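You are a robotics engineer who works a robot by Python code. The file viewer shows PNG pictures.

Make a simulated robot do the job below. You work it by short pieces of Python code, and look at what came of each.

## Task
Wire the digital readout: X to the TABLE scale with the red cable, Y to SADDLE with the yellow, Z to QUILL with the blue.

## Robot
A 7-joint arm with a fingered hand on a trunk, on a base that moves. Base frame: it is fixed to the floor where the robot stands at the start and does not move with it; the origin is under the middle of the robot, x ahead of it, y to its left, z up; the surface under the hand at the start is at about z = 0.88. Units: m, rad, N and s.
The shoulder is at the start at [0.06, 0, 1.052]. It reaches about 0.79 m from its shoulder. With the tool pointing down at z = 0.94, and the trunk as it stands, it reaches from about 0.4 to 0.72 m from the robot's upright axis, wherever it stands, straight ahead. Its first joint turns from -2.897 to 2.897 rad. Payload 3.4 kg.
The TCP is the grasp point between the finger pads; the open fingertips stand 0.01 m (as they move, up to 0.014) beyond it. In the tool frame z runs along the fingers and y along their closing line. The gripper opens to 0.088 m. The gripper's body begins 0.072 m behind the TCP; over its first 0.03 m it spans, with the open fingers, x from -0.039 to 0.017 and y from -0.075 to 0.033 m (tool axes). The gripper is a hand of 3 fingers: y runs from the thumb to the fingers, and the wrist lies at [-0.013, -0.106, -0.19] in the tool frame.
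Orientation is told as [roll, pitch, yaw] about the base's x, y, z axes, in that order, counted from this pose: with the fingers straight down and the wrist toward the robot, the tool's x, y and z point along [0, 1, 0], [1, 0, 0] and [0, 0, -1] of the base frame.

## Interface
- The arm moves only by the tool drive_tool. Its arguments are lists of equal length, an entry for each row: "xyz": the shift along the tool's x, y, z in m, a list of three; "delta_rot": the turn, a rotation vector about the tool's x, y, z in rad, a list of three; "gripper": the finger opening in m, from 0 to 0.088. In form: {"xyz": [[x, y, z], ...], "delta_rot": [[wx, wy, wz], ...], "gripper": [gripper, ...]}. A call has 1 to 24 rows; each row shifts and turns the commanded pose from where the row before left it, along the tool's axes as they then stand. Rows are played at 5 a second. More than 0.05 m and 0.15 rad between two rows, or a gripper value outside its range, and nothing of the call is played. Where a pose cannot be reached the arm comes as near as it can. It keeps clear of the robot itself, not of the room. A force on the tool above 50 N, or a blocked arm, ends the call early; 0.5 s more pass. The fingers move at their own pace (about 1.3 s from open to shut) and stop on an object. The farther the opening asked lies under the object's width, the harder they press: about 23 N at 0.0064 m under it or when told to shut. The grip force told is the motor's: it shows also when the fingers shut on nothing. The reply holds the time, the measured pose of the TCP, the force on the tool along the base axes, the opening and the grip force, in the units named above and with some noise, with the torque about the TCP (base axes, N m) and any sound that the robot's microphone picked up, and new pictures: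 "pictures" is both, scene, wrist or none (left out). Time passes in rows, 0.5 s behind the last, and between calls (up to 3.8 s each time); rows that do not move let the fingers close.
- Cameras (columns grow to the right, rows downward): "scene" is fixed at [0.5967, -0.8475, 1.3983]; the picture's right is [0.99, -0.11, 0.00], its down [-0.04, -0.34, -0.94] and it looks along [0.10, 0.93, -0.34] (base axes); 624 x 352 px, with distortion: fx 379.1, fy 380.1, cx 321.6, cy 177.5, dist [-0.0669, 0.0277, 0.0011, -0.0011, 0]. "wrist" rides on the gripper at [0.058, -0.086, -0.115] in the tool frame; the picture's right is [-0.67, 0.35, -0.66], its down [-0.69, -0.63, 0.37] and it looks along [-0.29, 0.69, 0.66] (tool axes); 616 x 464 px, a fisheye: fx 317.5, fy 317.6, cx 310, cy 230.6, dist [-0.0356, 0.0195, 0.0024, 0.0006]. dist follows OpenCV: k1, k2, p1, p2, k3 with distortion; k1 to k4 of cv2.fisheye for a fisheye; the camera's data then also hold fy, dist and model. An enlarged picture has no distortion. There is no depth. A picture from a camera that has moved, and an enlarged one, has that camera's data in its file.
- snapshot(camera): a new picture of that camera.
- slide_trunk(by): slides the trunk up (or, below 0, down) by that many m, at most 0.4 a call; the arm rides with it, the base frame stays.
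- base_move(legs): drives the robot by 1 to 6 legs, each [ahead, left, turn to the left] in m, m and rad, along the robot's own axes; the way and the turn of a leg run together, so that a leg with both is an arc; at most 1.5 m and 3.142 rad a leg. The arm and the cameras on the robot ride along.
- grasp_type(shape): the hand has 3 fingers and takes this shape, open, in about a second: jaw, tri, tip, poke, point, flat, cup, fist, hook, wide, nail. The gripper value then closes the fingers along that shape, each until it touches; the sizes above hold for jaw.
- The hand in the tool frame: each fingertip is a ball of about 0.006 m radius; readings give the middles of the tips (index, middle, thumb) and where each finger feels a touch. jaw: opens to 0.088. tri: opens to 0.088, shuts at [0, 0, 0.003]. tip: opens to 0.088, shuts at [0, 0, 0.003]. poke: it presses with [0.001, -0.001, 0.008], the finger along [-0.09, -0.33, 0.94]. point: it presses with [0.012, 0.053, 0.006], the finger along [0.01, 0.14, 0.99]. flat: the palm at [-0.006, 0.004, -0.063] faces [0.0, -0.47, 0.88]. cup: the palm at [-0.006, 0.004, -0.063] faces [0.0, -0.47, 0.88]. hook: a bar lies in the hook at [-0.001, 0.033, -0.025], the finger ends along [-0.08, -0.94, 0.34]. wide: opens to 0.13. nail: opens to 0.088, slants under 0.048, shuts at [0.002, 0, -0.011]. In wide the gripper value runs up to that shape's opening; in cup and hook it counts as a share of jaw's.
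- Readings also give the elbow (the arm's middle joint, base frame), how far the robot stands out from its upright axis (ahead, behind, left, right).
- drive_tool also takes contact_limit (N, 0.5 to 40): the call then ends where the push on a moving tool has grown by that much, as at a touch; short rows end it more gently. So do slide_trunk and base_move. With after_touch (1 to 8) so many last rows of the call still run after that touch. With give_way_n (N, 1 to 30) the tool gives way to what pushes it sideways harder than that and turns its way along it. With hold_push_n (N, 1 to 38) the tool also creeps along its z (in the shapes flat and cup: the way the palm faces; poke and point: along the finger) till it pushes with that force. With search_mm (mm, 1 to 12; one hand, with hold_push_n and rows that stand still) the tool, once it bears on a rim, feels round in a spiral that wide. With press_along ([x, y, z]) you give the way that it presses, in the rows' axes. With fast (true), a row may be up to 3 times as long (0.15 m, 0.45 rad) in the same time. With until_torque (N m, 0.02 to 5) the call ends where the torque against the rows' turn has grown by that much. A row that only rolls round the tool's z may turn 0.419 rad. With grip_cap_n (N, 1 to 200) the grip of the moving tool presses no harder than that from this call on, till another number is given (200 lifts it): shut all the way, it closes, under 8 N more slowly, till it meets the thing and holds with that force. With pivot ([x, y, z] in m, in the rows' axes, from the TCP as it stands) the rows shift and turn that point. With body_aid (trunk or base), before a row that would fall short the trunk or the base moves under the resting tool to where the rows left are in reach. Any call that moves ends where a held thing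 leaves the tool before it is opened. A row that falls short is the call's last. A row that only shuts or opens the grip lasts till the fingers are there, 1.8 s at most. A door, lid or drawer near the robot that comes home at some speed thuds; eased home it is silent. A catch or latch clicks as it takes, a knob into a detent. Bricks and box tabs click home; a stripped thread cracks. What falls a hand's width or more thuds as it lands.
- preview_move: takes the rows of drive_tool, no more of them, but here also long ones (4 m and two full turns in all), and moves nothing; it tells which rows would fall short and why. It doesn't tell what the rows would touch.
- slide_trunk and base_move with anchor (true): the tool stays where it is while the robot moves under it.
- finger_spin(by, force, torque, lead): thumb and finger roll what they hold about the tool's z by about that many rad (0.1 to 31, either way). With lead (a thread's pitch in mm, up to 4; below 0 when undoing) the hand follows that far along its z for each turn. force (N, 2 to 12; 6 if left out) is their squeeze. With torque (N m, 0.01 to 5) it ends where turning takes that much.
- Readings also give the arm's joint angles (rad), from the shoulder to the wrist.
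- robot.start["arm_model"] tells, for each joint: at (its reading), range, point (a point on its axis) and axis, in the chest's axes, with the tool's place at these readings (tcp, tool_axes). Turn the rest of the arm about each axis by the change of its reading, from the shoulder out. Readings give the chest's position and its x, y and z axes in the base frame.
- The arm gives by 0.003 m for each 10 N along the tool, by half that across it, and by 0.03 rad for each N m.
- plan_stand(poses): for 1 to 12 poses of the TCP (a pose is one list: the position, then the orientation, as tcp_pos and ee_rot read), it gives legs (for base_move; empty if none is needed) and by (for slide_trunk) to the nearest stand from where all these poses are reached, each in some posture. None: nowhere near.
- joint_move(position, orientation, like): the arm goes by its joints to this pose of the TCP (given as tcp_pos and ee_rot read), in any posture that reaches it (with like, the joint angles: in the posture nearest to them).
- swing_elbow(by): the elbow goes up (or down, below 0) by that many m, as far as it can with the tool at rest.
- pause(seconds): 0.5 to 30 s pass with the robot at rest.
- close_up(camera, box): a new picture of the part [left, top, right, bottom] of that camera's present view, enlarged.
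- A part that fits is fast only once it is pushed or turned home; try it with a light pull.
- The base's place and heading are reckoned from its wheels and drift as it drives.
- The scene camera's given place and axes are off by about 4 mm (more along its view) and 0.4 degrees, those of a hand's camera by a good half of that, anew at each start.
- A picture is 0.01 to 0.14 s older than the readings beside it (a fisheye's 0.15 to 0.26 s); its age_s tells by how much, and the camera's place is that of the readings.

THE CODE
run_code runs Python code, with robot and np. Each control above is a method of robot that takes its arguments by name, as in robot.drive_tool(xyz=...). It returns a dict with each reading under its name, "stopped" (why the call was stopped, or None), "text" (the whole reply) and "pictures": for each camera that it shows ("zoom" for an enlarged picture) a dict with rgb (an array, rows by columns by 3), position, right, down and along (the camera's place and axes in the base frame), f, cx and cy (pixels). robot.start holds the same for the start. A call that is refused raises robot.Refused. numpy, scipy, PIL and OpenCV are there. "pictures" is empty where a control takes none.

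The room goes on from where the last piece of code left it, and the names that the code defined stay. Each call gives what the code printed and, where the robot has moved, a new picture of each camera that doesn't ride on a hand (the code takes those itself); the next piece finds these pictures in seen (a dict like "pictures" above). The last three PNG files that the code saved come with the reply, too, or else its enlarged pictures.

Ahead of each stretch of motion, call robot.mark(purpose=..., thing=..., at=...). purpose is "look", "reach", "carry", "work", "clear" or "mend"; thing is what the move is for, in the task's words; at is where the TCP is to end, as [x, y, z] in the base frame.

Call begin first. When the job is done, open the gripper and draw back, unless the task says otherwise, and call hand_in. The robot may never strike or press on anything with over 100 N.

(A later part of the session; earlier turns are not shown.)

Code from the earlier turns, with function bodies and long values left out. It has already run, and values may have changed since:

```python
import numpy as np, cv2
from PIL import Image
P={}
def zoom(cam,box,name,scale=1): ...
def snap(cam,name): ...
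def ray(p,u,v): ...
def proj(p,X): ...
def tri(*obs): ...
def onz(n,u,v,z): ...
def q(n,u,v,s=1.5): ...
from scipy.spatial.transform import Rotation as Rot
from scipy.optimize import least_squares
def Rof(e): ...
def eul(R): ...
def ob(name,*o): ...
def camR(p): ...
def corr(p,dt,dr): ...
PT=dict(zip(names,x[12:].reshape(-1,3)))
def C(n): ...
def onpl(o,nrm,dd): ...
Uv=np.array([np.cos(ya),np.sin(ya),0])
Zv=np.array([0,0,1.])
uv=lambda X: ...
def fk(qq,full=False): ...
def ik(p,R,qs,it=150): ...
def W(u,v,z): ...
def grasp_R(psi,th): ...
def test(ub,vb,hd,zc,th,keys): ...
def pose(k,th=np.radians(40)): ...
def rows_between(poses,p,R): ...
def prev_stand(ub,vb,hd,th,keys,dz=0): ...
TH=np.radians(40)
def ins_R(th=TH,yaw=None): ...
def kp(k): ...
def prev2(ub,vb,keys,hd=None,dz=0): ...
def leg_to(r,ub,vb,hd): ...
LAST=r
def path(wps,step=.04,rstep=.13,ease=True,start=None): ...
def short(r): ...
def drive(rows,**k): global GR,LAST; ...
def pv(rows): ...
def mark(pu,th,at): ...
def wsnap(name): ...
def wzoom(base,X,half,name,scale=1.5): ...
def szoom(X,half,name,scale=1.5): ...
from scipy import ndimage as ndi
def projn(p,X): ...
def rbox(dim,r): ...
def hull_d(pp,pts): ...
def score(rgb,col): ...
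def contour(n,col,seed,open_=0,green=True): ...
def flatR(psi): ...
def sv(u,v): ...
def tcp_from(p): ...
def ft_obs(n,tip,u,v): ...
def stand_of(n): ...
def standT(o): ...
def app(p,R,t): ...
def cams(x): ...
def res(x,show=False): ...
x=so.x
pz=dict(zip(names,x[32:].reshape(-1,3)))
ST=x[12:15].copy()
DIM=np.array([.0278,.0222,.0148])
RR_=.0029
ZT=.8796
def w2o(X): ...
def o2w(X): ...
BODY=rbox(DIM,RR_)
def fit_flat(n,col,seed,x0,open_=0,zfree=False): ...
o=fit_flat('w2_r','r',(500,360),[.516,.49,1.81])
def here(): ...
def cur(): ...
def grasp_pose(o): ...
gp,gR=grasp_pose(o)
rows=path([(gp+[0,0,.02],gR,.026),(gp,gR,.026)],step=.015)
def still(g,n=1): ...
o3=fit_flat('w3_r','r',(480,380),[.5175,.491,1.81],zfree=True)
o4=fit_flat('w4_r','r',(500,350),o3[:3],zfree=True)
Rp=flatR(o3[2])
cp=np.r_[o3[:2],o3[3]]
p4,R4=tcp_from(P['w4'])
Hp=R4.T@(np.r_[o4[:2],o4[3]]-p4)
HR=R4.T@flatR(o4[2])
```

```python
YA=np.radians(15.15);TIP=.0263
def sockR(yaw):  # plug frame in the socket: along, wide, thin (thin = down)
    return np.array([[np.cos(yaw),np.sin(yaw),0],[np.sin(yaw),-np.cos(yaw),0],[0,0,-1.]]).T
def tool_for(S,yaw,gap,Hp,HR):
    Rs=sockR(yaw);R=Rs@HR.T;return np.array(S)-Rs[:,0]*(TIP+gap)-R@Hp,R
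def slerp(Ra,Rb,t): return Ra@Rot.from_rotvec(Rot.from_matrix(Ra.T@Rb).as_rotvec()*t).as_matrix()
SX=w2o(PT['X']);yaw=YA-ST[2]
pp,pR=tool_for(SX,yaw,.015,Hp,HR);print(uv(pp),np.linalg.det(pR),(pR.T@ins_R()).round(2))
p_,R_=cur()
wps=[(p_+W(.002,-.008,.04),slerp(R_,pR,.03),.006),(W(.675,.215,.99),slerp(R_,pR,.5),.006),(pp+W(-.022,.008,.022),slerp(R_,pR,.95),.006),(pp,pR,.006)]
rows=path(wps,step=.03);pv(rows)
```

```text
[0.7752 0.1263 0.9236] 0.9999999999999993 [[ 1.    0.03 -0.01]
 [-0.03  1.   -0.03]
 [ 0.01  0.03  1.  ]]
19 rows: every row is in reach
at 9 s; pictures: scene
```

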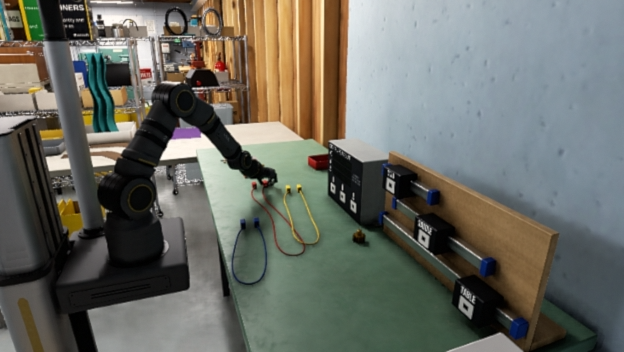

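```python
mark('carry','red cable plug to socket X',tool_for(SX,yaw,-.012,Hp,HR)[0])
r=drive(rows)
wsnap('w5');wzoom('w5',SX-.018*Uv,80,'w5_z');szoom(SX-.03*Uv,25,'s5')
```

```text
t 13.4 stopped None | tcp [0.7147, 0.3271, 0.9233] uv [0.7759 0.1256 0.9233] rot [-0.725, 1.522, -2.734] | F(uvz) [ 0.   0.  -0.4] M [-0.05, 0.02, 0.0] | w 0.0109 gf 17.4
   fingertips: [[0.005, 0.0108, 0.0032], [-0.0092, 0.0099, 0.0031], [-0.0014, -0.0124, 0.0021]]
   touch: [[0.0038, 0.0068, 0.0036], [-0.0092, 0.0076, 0.0029], [-0.0005, -0.0071, 0.0019]]
   joint angles: [0.606, 0.932, 0.885, 1.653, 0.281, 0.267, 1.873]
   joints allow a turn about the tool's z of: [2.094, -6.283]
at 13 s; pictures: scene, w5.png, w5_z.png, s5.png
```

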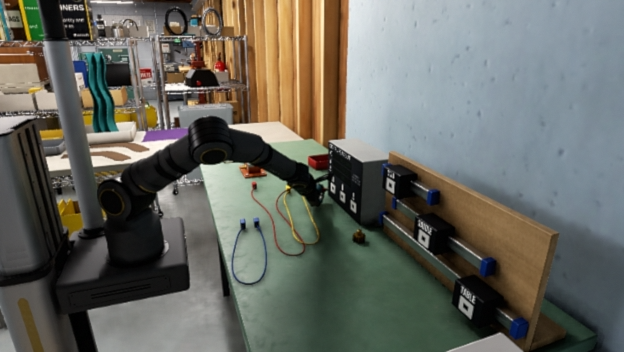

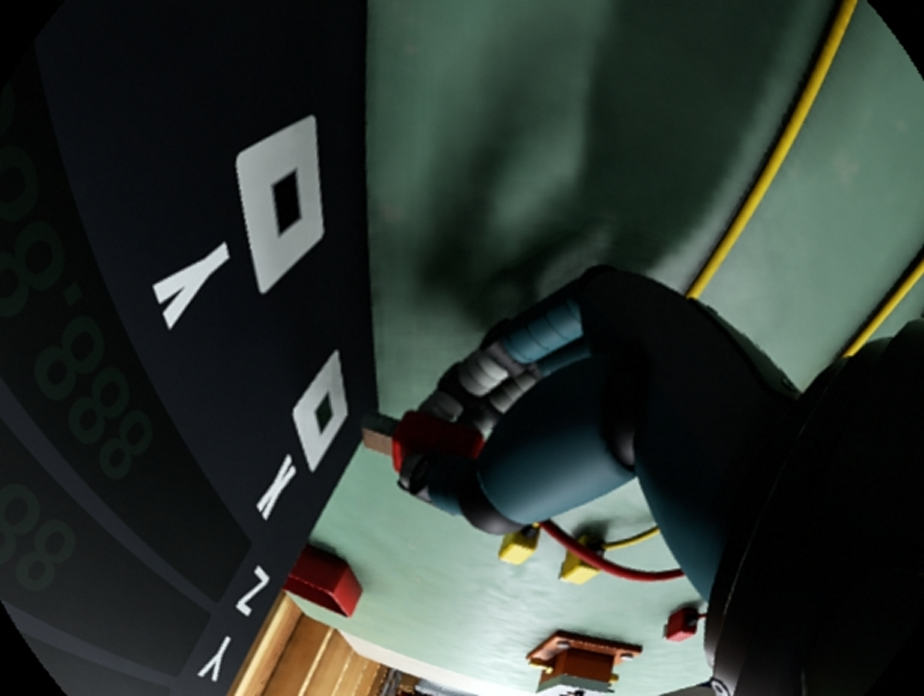

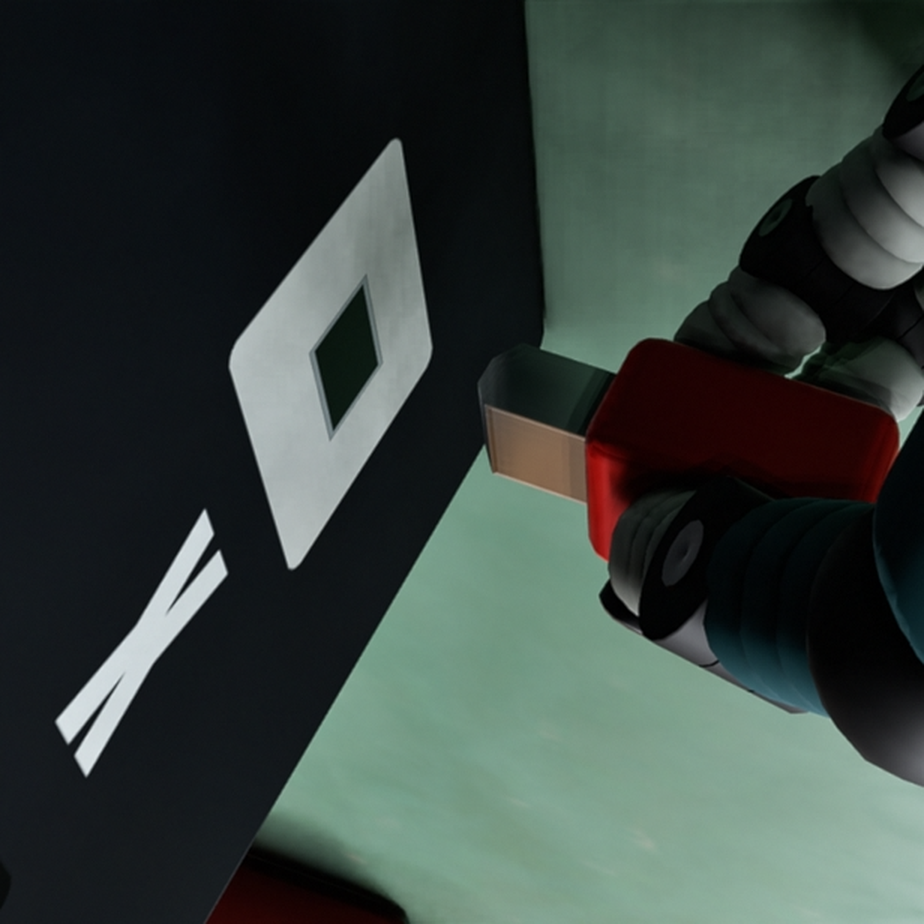

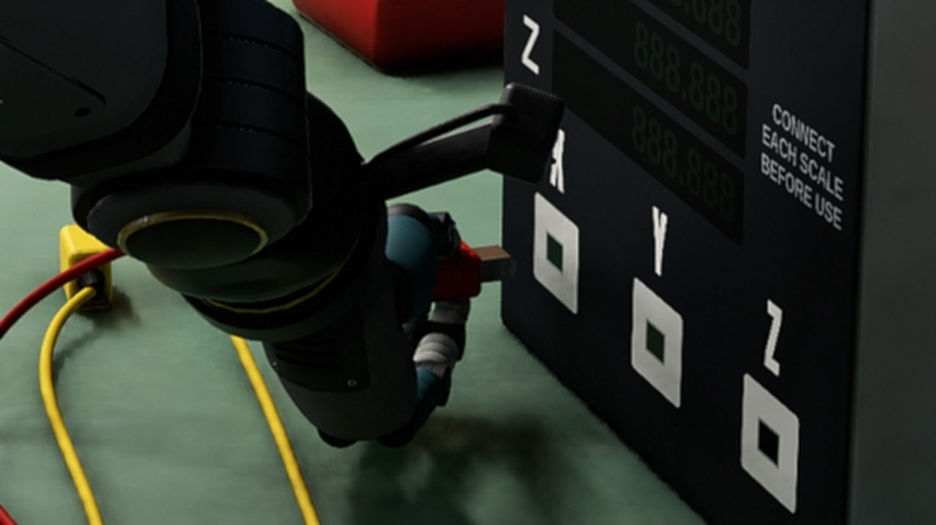

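```python
def rrect(w,h,r):
    a=np.linspace(0,np.pi/2,7);o=[]
    for sx,sy in [(1,1),(-1,1),(-1,-1),(1,-1)]: o+=[[0,sx*(w/2-r+r*np.cos(t)),sy*(h/2-r+r*np.sin(t))] for t in a]
    return np.array(o)
def frame_contours(n,S,yaw,cam=None):
    cam=cam or C(n);g=P[n]['rgb'].astype(float).mean(2);g=ndi.gaussian_filter(g,.6)
    ring=projn(cam,np.array([[0,a,b] for a,b in [(.012,0),(-.012,0),(0,.0105),(0,-.0105),(.012,.01),(-.012,.01),(.012,-.01),(-.012,-.01)]])@sockR(yaw).T+S).round().astype(int)
    ring=np.clip(ring,0,[g.shape[1]-1,g.shape[0]-1]);vals=g[ring[:,1],ring[:,0]];hi=np.percentile(vals,70);th=(hi+18)/2
    big=cv2.resize(g,None,fx=4,fy=4,interpolation=cv2.INTER_CUBIC)>th;lab,_=ndi.label(big);ls=lab[ring[:,1]*4+2,ring[:,0]*4+2];l=np.bincount(ls[ls>0]).argmax()
    cs=sorted(cv2.findContours((lab==l).astype(np.uint8),cv2.RETR_CCOMP,cv2.CHAIN_APPROX_NONE)[0],key=len)[::-1]
    out=[(c[:,0,:]+.5)/4-.5 for c in cs[:2]];return [c[::max(1,len(c)//100)] for c in out]
FW,FH=.036,.030
def fit_sock(n,S,yaw,sp=.003,free=False):
    cam=C(n);co=frame_contours(n,S,yaw)[0]
    def f(o):
        R=Rot.from_rotvec(o[3:6]).as_matrix()@sockR(yaw);w_,h_=(o[6],o[7]) if free else (FW,FH)
        return np.r_[hull_d(projn(cam,rrect(w_,h_,.0015)@R.T+o[:3]),co)*.5,(o[:3]-S)/sp,o[3:6]/[.004,.004,.008],(o[6:]-[FW,FH])/.001]
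    so=least_squares(f,np.r_[S,0,0,0,FW,FH],x_scale=.001,loss='soft_l1');o=so.x
    print(n,'sock',o[:3].round(4),'d(uvz mm)',(uv(o[:3]-S)*1000).round(1),'rot',o[3:6].round(4),o[6:].round(4),np.percentile(so.fun[:len(co)]*2,[5,50,95]).round(2));return o
fit_sock('w5_z',SX,yaw);fit_sock('w5_z',SX,yaw,.0005,True)
wzoom('w5',w2o(PT['Y']),70,'w5_Y');fit_sock('w5_Y',w2o(PT['Y']),yaw);fit_sock('w5_Y',w2o(PT['Y']),yaw,.0005,True)
fit_sock('w2_X',SX,yaw);fit_sock('w2_X',SX,yaw,.0005,True)
def plug_lines():
    L=[];a0,a1=.0139,.0243
    for sy in(-1,1):
        for sz in(-1,1): L+=[([a0,sy*.006,sz*.004],[a1,sy*.006,sz*.004]),([a1,sy*.006,sz*.004],[TIP,sy*.004,sz*.002])]
    for a,y,z in[(a1,.006,.004),(TIP,.004,.002)]:
        c=[[a,y,z],[a,-y,z],[a,-y,-z],[a,y,-z]];L+=[(c[i],c[(i+1)%4]) for i in range(4)]
    return np.array(L)
PL=plug_lines()
def overlay(n,cam,cp,Rp,S=None,yaw=None,out='ov.png',gain=1.6,sc=2):
    im=cv2.resize((255*(P[n]['rgb']/255.)**(1/gain)).astype(np.uint8),None,fx=sc,fy=sc,interpolation=cv2.INTER_CUBIC).copy()
    f=lambda X:(((projn(cam,X)+.5)*sc-.5)*16).astype(np.int32)
    for l in PL: cv2.polylines(im,[f(l@Rp.T+cp)],False,(0,255,255),1,cv2.LINE_AA,4)
    pp=f(BODY@Rp.T+cp);cv2.polylines(im,[cv2.convexHull(pp)],True,(255,255,0),1,cv2.LINE_AA,4)
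    if S is not None:
        for w_,h_ in[(FW,FH),(.012,.008)]: cv2.polylines(im,[f(rrect(w_,h_,.0015 if w_>.02 else 0)@sockR(yaw).T+S)],True,(255,0,255),1,cv2.LINE_AA,4)
    Image.fromarray(im).save(out)
p5,R5=tcp_from(P['w5']);overlay('w5_z',C('w5_z'),p5+R5@Hp,R5@HR,SX,yaw)
szoom(SX-.012*Uv,10,'s5b');Rs_,ts_=standT(ST);overlay('s5b',app(C('s5b'),Rs_.T,-Rs_.T@ts_),p5+R5@Hp,R5@HR,SX,yaw,'ov2.png')
```

```text
w5_z sock [0.7532 0.3397 0.9244] d(uvz mm) [ 0.2 -2.2  0. ] rot [0.0005 0.0001 0.0007] [0.036 0.03 ] [-0.52  0.07  0.3 ]
w5_z sock [0.7536 0.3412 0.9235] d(uvz mm) [ 0.9 -0.9 -0.8] rot [0.0003 0.0003 0.0002] [0.0364 0.0303] [-0.52  0.04  0.31]
w5_Y sock [0.7736 0.2623 0.9244] d(uvz mm) [-0.5 -1.8  1.1] rot [ 0.0008 -0.0003 -0.0006] [0.036 0.03 ] [-0.65  0.07  0.32]
w5_Y sock [0.7743 0.2631 0.9233] d(uvz mm) [ 0.4 -1.2 -0. ] rot [ 0.0004  0.0002 -0.001 ] [0.0365 0.0304] [-0.63  0.07  0.33]
w2_X sock [0.7519 0.3428 0.9256] d(uvz mm) [-0.3  1.1  1.3] rot [ 0.0005  0.0002 -0.0004] [0.036 0.03 ] [-0.32  0.08  0.22]
w2_X sock [0.7528 0.3425 0.9252] d(uvz mm) [0.6 0.6 0.8] rot [ 0.0005 -0.0001 -0.0003] [0.0361 0.0301] [-0.34  0.06  0.21]
at 13 s; pictures: ov.png, s5b.png, ov2.png
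```

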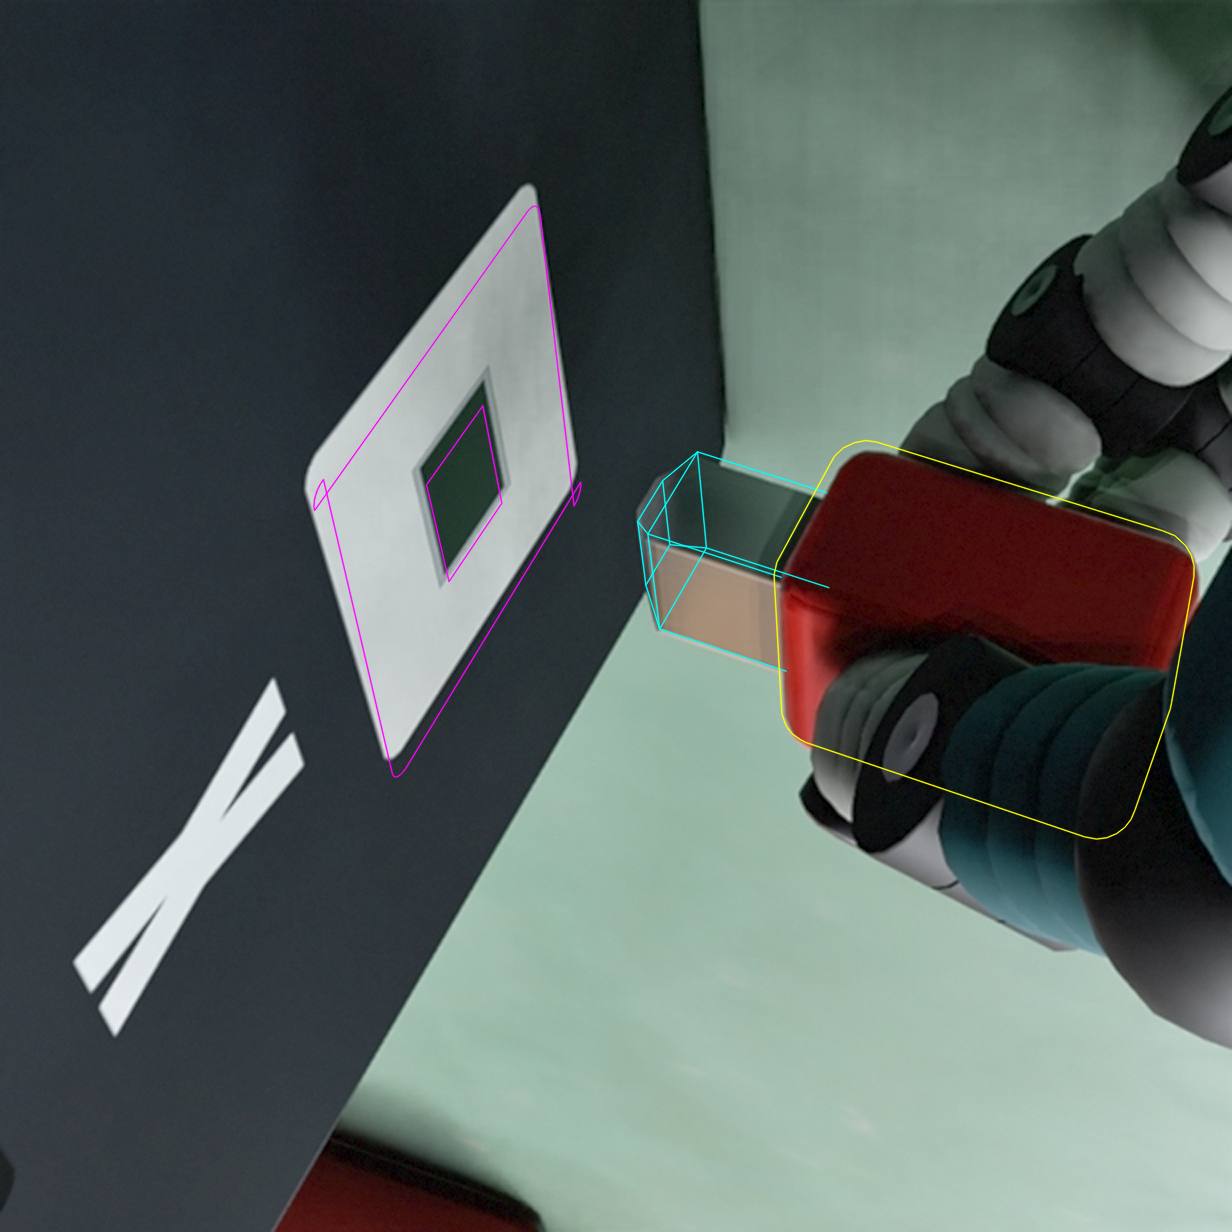

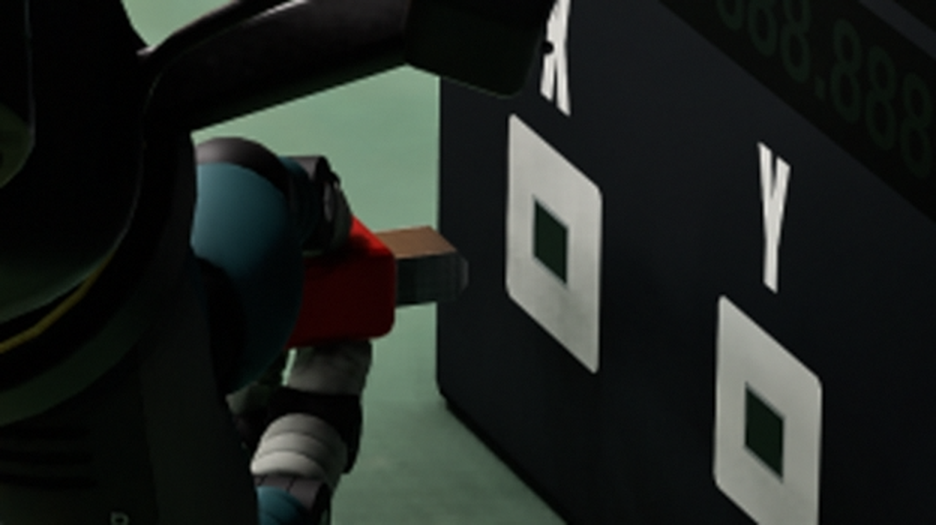

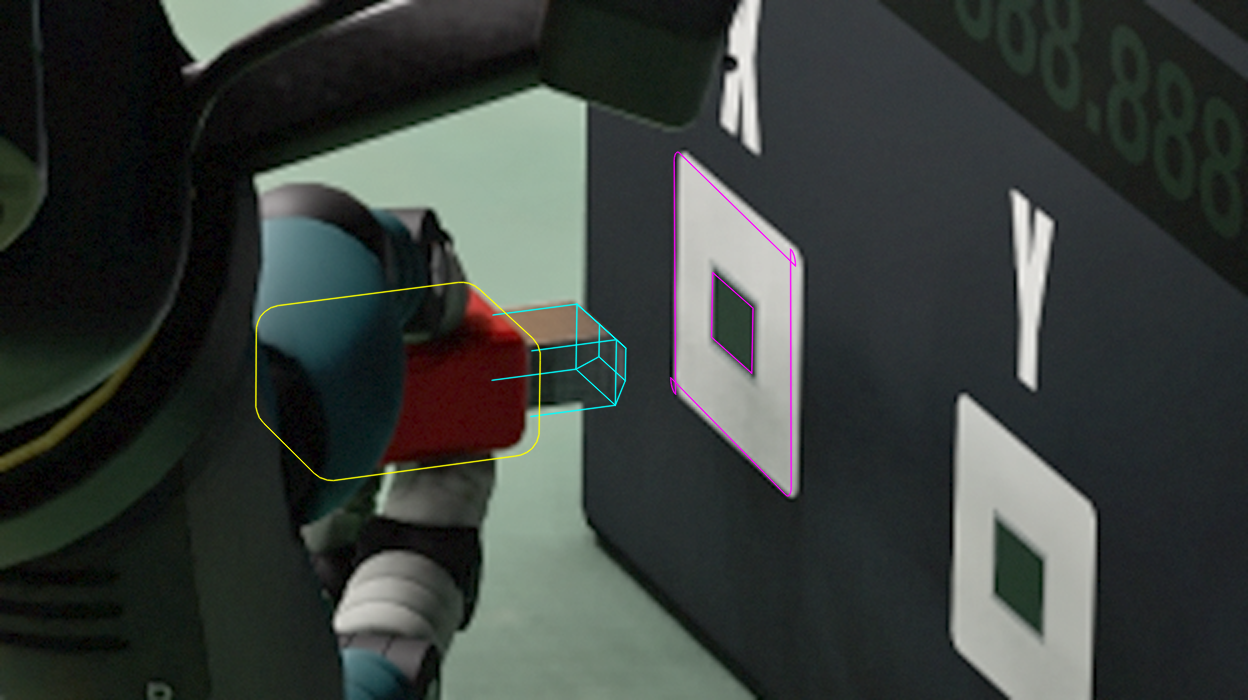

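```python
def grad_search(img,pts,nrm,k):
    ts=np.arange(-k-1,k+1.01,.25);out=[];st=[]
    tang=np.c_[-nrm[:,1],nrm[:,0]]
    for p,n,t in zip(pts,nrm,tang):
        pr=0
        for s_ in(-2,-1,0,1,2):
            xy=p+ts[:,None]*n+s_*t;pr=pr+np.array([ndi.map_coordinates(img[...,c],[xy[:,1],xy[:,0]],order=1,mode='nearest') for c in range(3)])
        g=np.linalg.norm(pr[:,8:]-pr[:,:-8],axis=0)/5;tt=ts[4:-4];i=np.argmax(g*(1-.3*(tt/k)**2));out.append(p+tt[i]*n);st.append(g[i])
    return np.array(out),np.array(st)
def tongue_edges(cam,cp,Rp):
    E=[];cl=Rp.T@(cam['position']-cp)
    for sy in(-1,1):
        for sz in(-1,1):
            if sy*cl[1]<.006 and sz*cl[2]<.004: continue
            a=np.linspace(.0185,.0236,7);E.append(np.c_[a,np.full(7,sy*.0059),np.full(7,sz*.0039)])
    return E
def fit_hand(n,col,cp,Rp,tool,ymid,scene=None,iters=(7,4,2.5),sig_y=.0004):
    cam=C(n);seed=projn(cam,cp+Rp@np.array([0,.011,0]))[0];c=contour(n,col,seed,green=False)
    views=[(cam,255*(P[n]['rgb']/255.)**.6)]
    if scene: views.append((scene[1],255*(P[scene[0]]['rgb']/255.)**.6))
    o=np.zeros(6)
    pose=lambda o:(cp+o[:3],Rot.from_rotvec(o[3:6]).as_matrix()@Rp)
    cons=[]
    for it,k in enumerate((None,)+tuple(iters)):
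        a,b=pose(o);cons=[]
        if k:
            for vi,(cm,img) in enumerate(views):
                for E in tongue_edges(cm,a,b):
                    pp=projn(cm,E@b.T+a);t=pp[-1]-pp[0];t/=np.linalg.norm(t);nr=np.tile([-t[1],t[0]],(len(pp),1));m,sg=grad_search(img,pp,nr,k)
                    cons.append((cm,E,m,nr,np.clip(sg/15,0,1)))
        def f(o):
            a,b=pose(o);d=hull_d(projn(cam,BODY@b.T+a),c);sc=6 if it==0 else 1.5
            r=[np.where(d<0,-np.sqrt(np.log1p((d/sc)**2)).clip(0,1.6),np.sqrt(np.log1p((d/sc)**2)))*.8]
            for cm,E,m,nr,wt in cons:
                d=((projn(cm,E@b.T+a)-m)*nr).sum(1);r.append(np.sign(d)*np.sqrt(np.log1p((d/1.5)**2))*wt)
            r+=[[((a-tool[0])@tool[1][:,1]-ymid)/sig_y],o[:3]/.004,o[3:]/.06];return np.concatenate(r)
        so=least_squares(f,o,x_scale=[.001]*3+[.03]*3);o=so.x
    a,b=pose(o);print('plug shift',(Rp.T@o[:3]*1000).round(2),'rot deg',np.degrees(Rp.T@o[3:]).round(2),'edges',[float((((projn(cm,E@b.T+a)-m)*nr).sum(1)).mean().round(1)) for cm,E,m,nr,wt in cons]);return a,b
def ymid_of(r):
    f=np.array(r['fingertips']);return ((f[0,1]+f[1,1])/2+f[2,1])/2
def rrect(w,h,r):
    o=[]
    for i,(sx,sy) in enumerate([(1,1),(-1,1),(-1,-1),(1,-1)]): o+=[[0,sx*(w/2-r)+r*np.cos(t),sy*(h/2-r)+r*np.sin(t)] for t in np.linspace(0,np.pi/2,7)+i*np.pi/2]
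    return np.array(o)
def scene_local(n,S,yaw):
    Rs_,ts_=standT(ST);cam=app(C(n),Rs_.T,-Rs_.T@ts_);co=frame_contours(n,S,yaw,cam)[0]
    so=least_squares(lambda o:hull_d(projn(cam,rrect(FW,FH,.0015)@sockR(yaw).T+S)+o,co),[0.,0.],loss='soft_l1');cam['cx']+=so.x[0];cam['cy']+=so.x[1];print('scene shift',so.x.round(1),np.percentile(so.fun,[5,50,95]).round(1));return cam
def report(a,b,S,yaw):
    Rs=sockR(yaw);print('tip rel. hole (along, right, down) mm',(Rs.T@(a+b[:,0]*TIP-S)*1000).round(2),'rot deg',np.degrees(Rot.from_matrix(Rs.T@b).as_rotvec()).round(2))
So=fit_sock('w5_z',SX,yaw)[:3]
a,b=fit_hand('w5_z','r',p5+R5@Hp,R5@HR,(p5,R5),ymid_of(LAST));report(a,b,So,yaw)
sc=scene_local('s5b',So,yaw)
overlay('s5b',sc,a,b,So,yaw,'ov3.png')
a,b=fit_hand('w5_z','r',a,b,(p5,R5),ymid_of(LAST),('s5b',sc));report(a,b,So,yaw)
overlay('w5_z',C('w5_z'),a,b,So,yaw);overlay('s5b',sc,a,b,So,yaw,'ov2.png')
```

```text
w5_z sock [0.7532 0.3397 0.9244] d(uvz mm) [ 0.2 -2.2  0. ] rot [0.0005 0.0001 0.0007] [0.036 0.03 ] [-0.52  0.07  0.3 ]
plug shift [-0.43 -0.58 -0.22] rot deg [-1.36 -0.42  0.57] edges [-0.2, -0.1, -0.1]
tip rel. hole (along, right, down) mm [-15.73  -1.88   1.36] rot deg [-1.61 -0.71  0.57]
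scene shift [-2.  -3.1] [-0.4  0.   0.5]
plug shift [ 0.18 -0.82  0.45] rot deg [ 0.69 -0.58 -0.68] edges [0.0, 0.7, -0.1, -0.8, -0.9, -0.6]
tip rel. hole (along, right, down) mm [-15.55  -2.99   2.11] rot deg [-0.92 -1.29 -0.1 ]
at 13 s; pictures: ov3.png, ov.png, ov2.png
```

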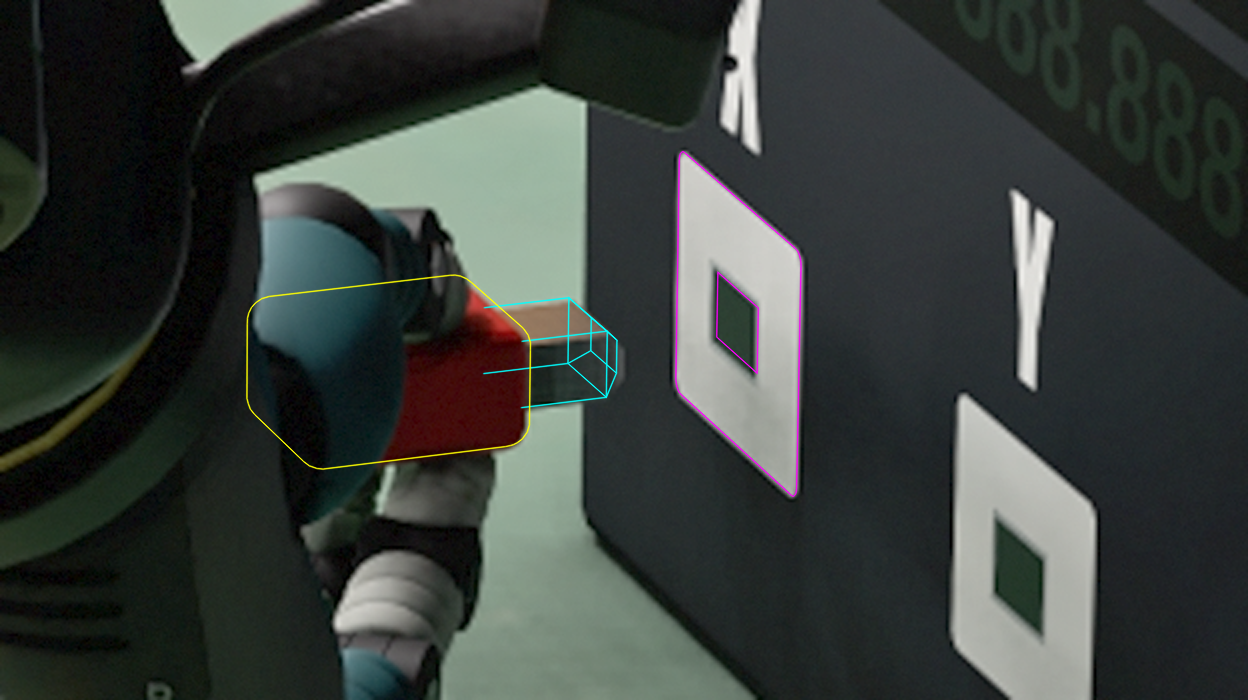

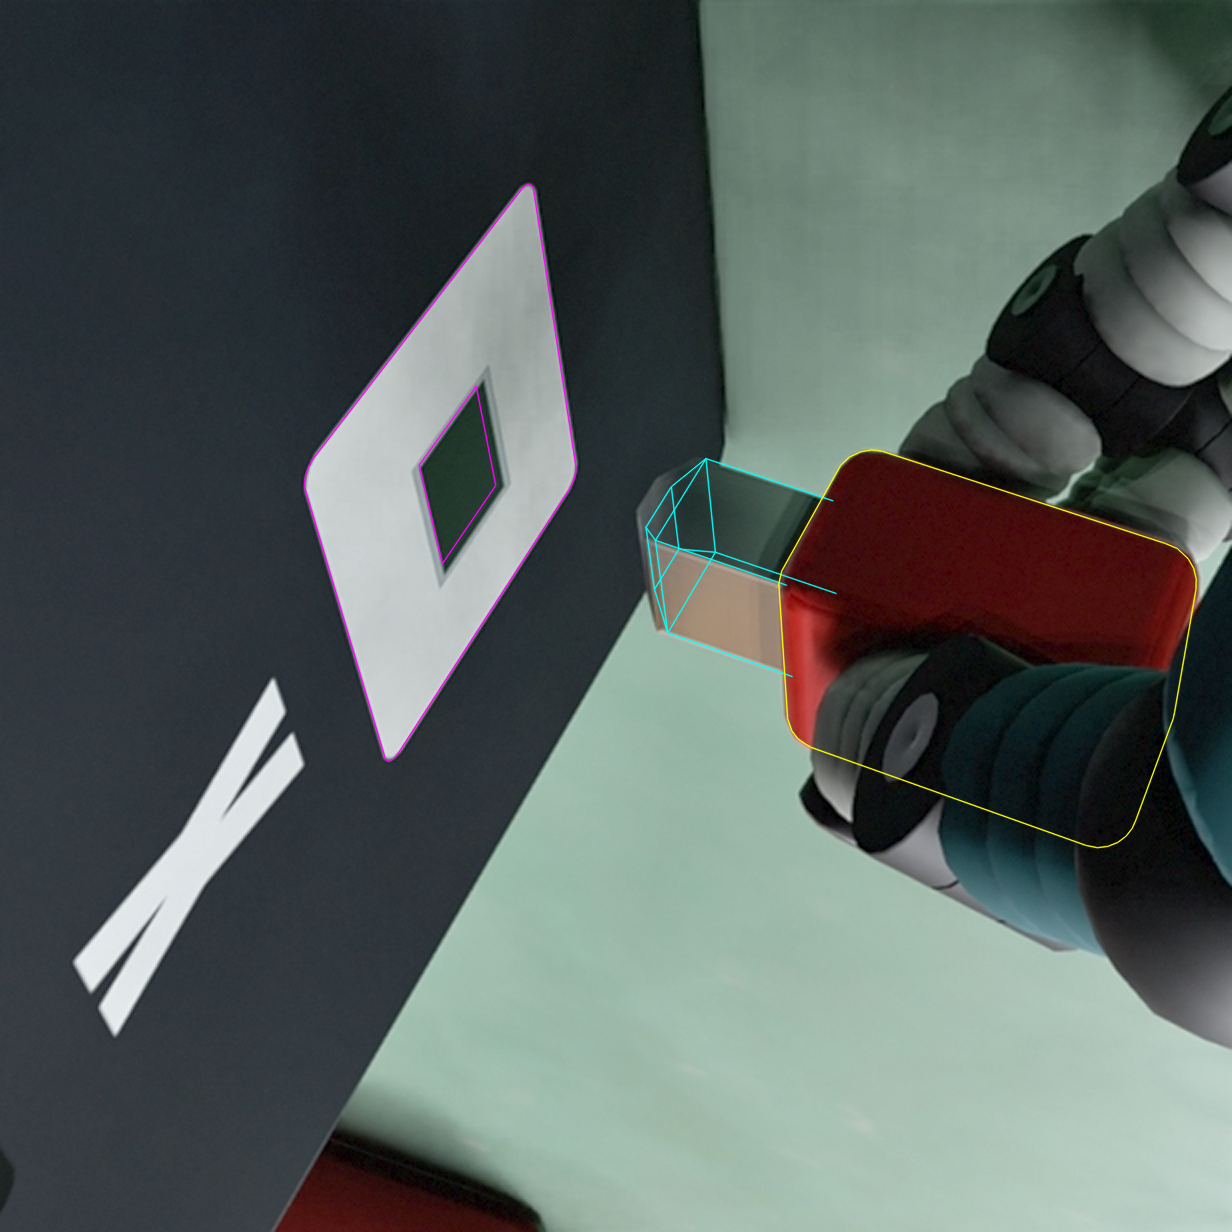

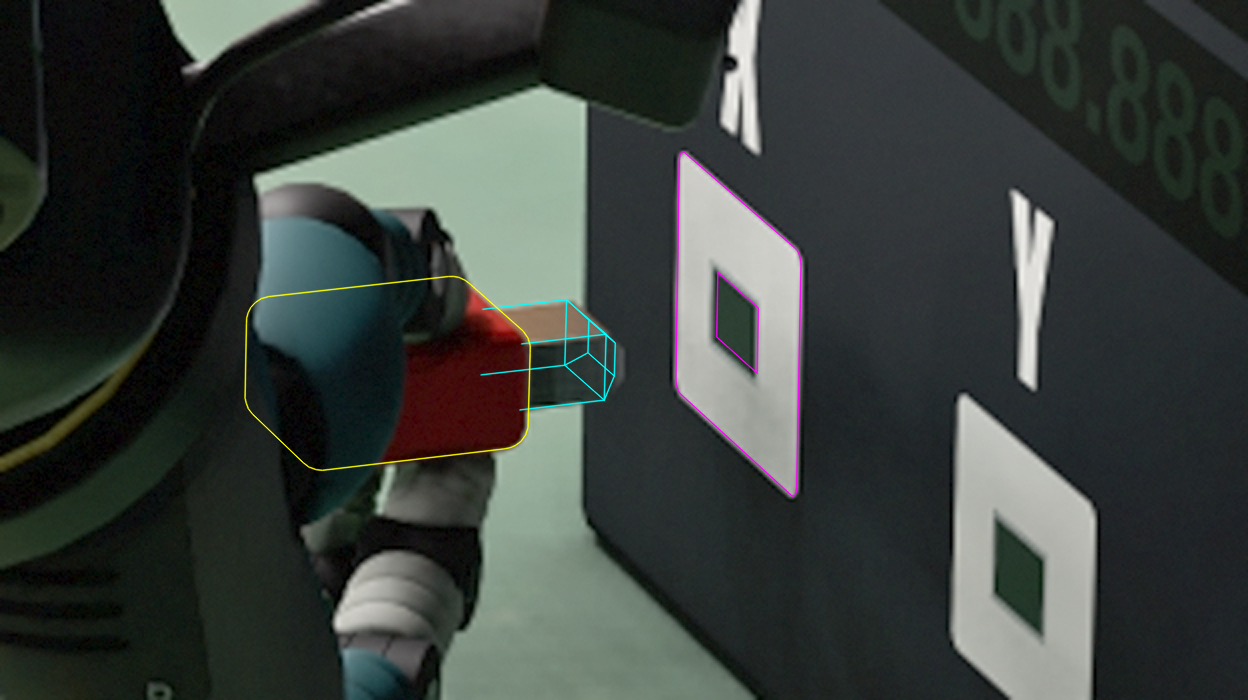

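```python
TIP=.027
def plug_lines():
    L=[];a0,a1=.0139,.025
    for sy in(-1,1):
        for sz in(-1,1): L+=[([a0,sy*.006,sz*.004],[a1,sy*.006,sz*.004]),([a1,sy*.006,sz*.004],[TIP,sy*.004,sz*.002])]
    for a,y,z in[(a1,.006,.004),(TIP,.004,.002)]:
        c=[[a,y,z],[a,-y,z],[a,-y,-z],[a,y,-z]];L+=[(c[i],c[(i+1)%4]) for i in range(4)]
    return np.array(L)
PL=plug_lines()
a=a+sockR(yaw)@np.array([0,.0005,-.0003]);report(a,b,So,yaw)
Hp,HR=R5.T@(a-p5),R5.T@b
def ins_rows(S,yaw,gaps,g,start=None):
    ps=[tool_for(S,yaw,x_,Hp,HR) for x_ in gaps];xyz,dr=rows_between(ps,*(start or cur()));return dict(xyz=xyz,delta_rot=dr,gripper=[g]*len(xyz))
rows=ins_rows(So,yaw,[.010,.005,.001,-.002,-.005,-.008,-.011,-.014,-.016],.006);print(np.round(rows['xyz'],4))
mark('work','red cable plug into socket X',tool_for(So,yaw,-.013,Hp,HR)[0])
r=drive(rows,contact_limit=12)
wsnap('w6');wzoom('w6',So-.01*Uv,70,'w6_z');szoom(So-.012*Uv,10,'s6')
```

```text
tip rel. hole (along, right, down) mm [-14.85  -2.49   1.83] rot deg [-0.92 -1.29 -0.1 ]
[[ 0.0052 -0.0014  0.0012]
 [ 0.0038 -0.0001  0.0032]
 [ 0.0031 -0.0001  0.0026]
 [ 0.0023 -0.0001  0.0019]
 [ 0.0023 -0.0001  0.0019]
 [ 0.0023 -0.0001  0.0019]
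 [ 0.0023 -0.0001  0.0019]
 [ 0.0023 -0.0001  0.0019]
 [ 0.0015 -0.0001  0.0013]]
t 15.6 stopped stopped in row 9: the force on the tool changed by as much as was asked; the commanded pose now lies on the row's line, as far along as the tool got | tcp [0.7322, 0.3306, 0.923] uv [0.7937 0.1244 0.923 ] rot [-1.328, 1.536, 2.949] | F(uvz) [-5.   1.3 -0.1] M [-0.04, -0.03, 0.01] | w 0.0111 gf 20.3
   fingertips: [[0.0062, 0.0085, 0.003], [-0.0089, 0.0121, 0.0023], [-0.0031, -0.0111, -0.0001]]
   touch: [[0.007, 0.0056, 0.0029], [-0.0099, 0.0081, 0.0028], [-0.0018, -0.0089, 0.0025]]
   joint angles: [0.583, 0.993, 0.88, 1.56, 0.281, 0.298, 1.843]
   joints allow a turn about the tool's z of: [1.92, -6.283]
   stopped in row 9: the force on the tool changed by as much as was asked; the commanded pose now lies on the row's line, as far along as the tool got
at 16 s; pictures: scene, w6.png, w6_z.png, s6.png
```

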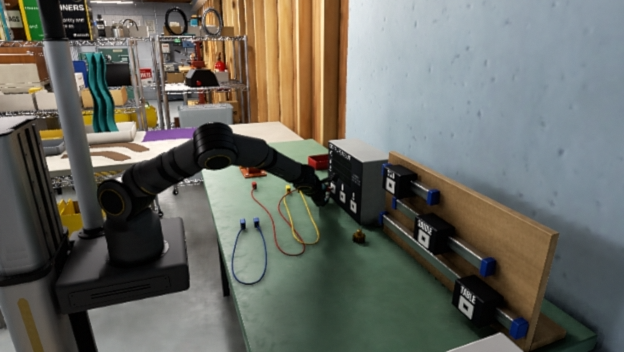

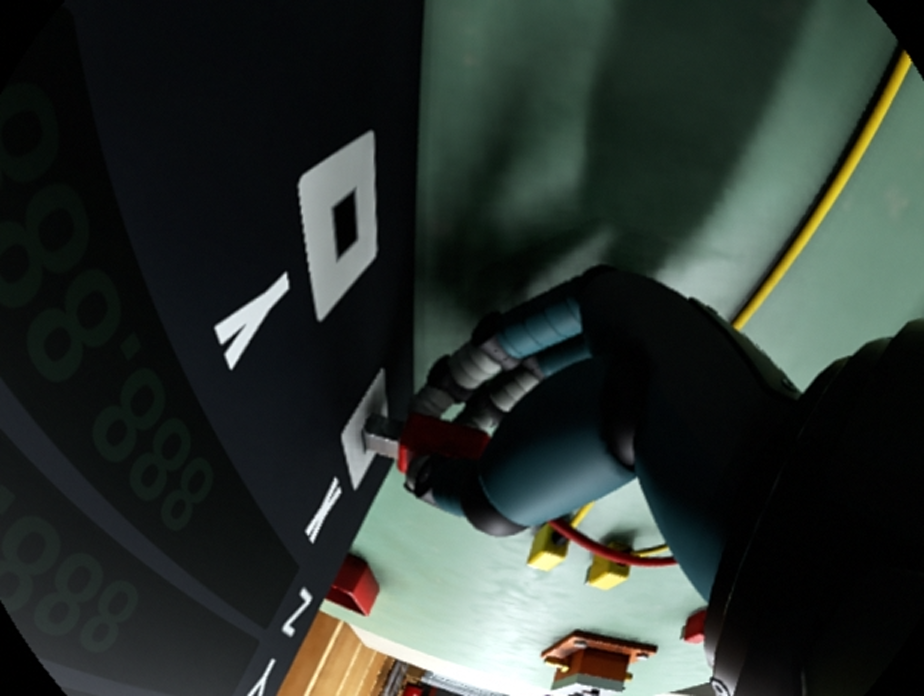

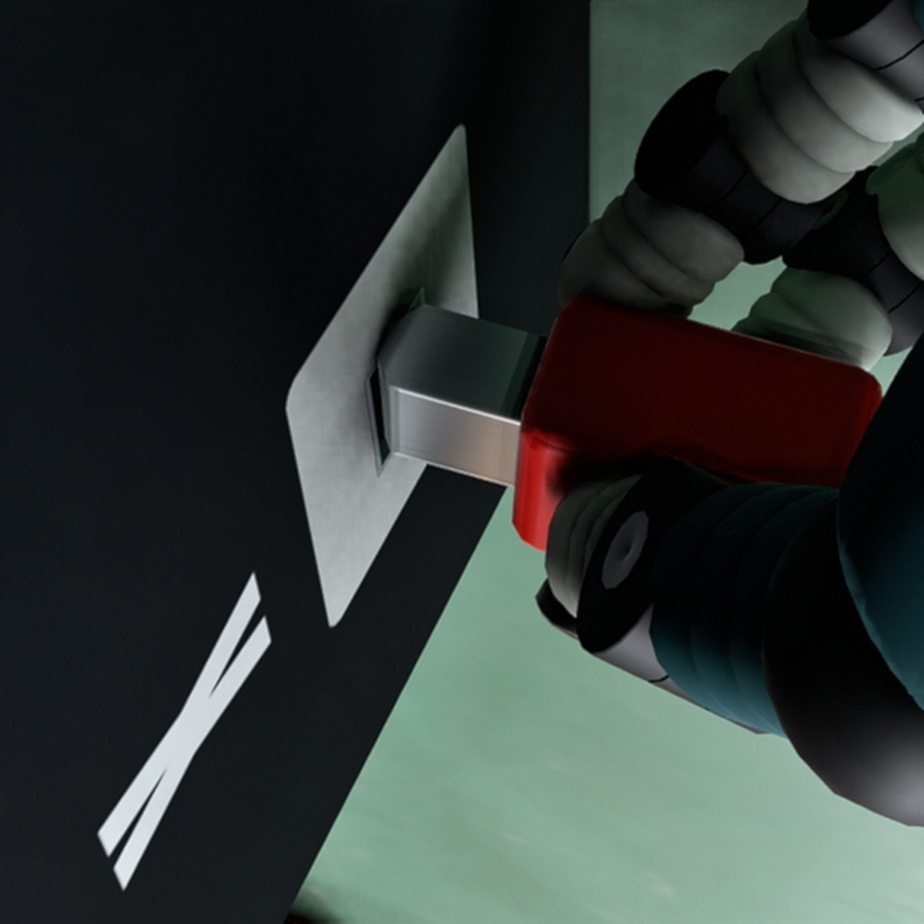

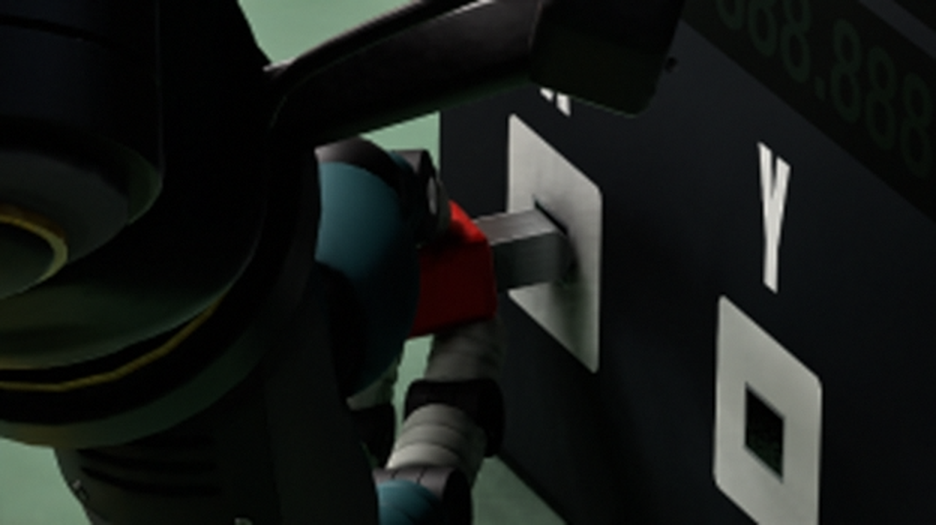

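```python
p6,R6=tcp_from(P['w6'])
def fit_sock2(n,S,yaw,pts=None):
    # frame outline with occlusion: keep only contour points that border the dark panel
    cam=C(n);co=frame_contours(n,S,yaw)[0]
    def f(o,sc):
        R=Rot.from_rotvec(o[3:6]).as_matrix()@sockR(yaw);d=hull_d(projn(cam,rrect(FW,FH,.0015)@R.T+o[:3]),co)
        return np.r_[np.sign(d)*np.sqrt(np.log1p((d/sc)**2)).clip(0,1.5),(o[:3]-S)/.002,o[3:6]/[.003,.003,.006]]
    o=np.r_[S,0,0,0]
    for sc in(8,3,1): o=least_squares(f,o,x_scale=.001,args=(sc,)).x
    print(n,'sock d(uvz mm)',(uv(o[:3]-S)*1000).round(1),'rot',o[3:].round(4));return o
S6=fit_sock2('w6_z',So,yaw)[:3]
a0=p6+R6@Hp-Uv*.003
a,b=fit_hand('w6_z','r',a0,R6@HR,(p6,R6),ymid_of(LAST),iters=(10,6,3),sig_y=.001);report(a,b,S6,yaw)
overlay('w6_z',C('w6_z'),a,b,S6,yaw)
sc=scene_local('s5b',S6,yaw);overlay('s6',sc,a,b,S6,yaw,'ov2.png');print(P['s6']['cx'],P['s5b']['cx'],P['s6']['cy'],P['s5b']['cy'])
print((R6.T@(a-p6)).round(4),Hp.round(4))
wzoom('w6',S6-.003*Uv,25,'w6_zz')
```

```text
w6_z sock d(uvz mm) [ 0.1  0.1 -0.6] rot [-0.     -0.0001 -0.0003]
plug shift [ 1.36 -0.11  0.73] rot deg [-4.3   6.39  5.12] edges [0.2, 0.5, -1.2]
tip rel. hole (along, right, down) mm [ 0.63  1.3  -0.61] rot deg [-3.96  6.18  4.8 ]
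scene shift [-2.1 -5.3] [-0.3  0.1  0.5]
201.1 201.1 4.4 4.4
[-0.0048  0.0001  0.0023] [-0.0035 -0.0007  0.0033]
at 16 s; pictures: ov.png, ov2.png, w6_zz.png
```

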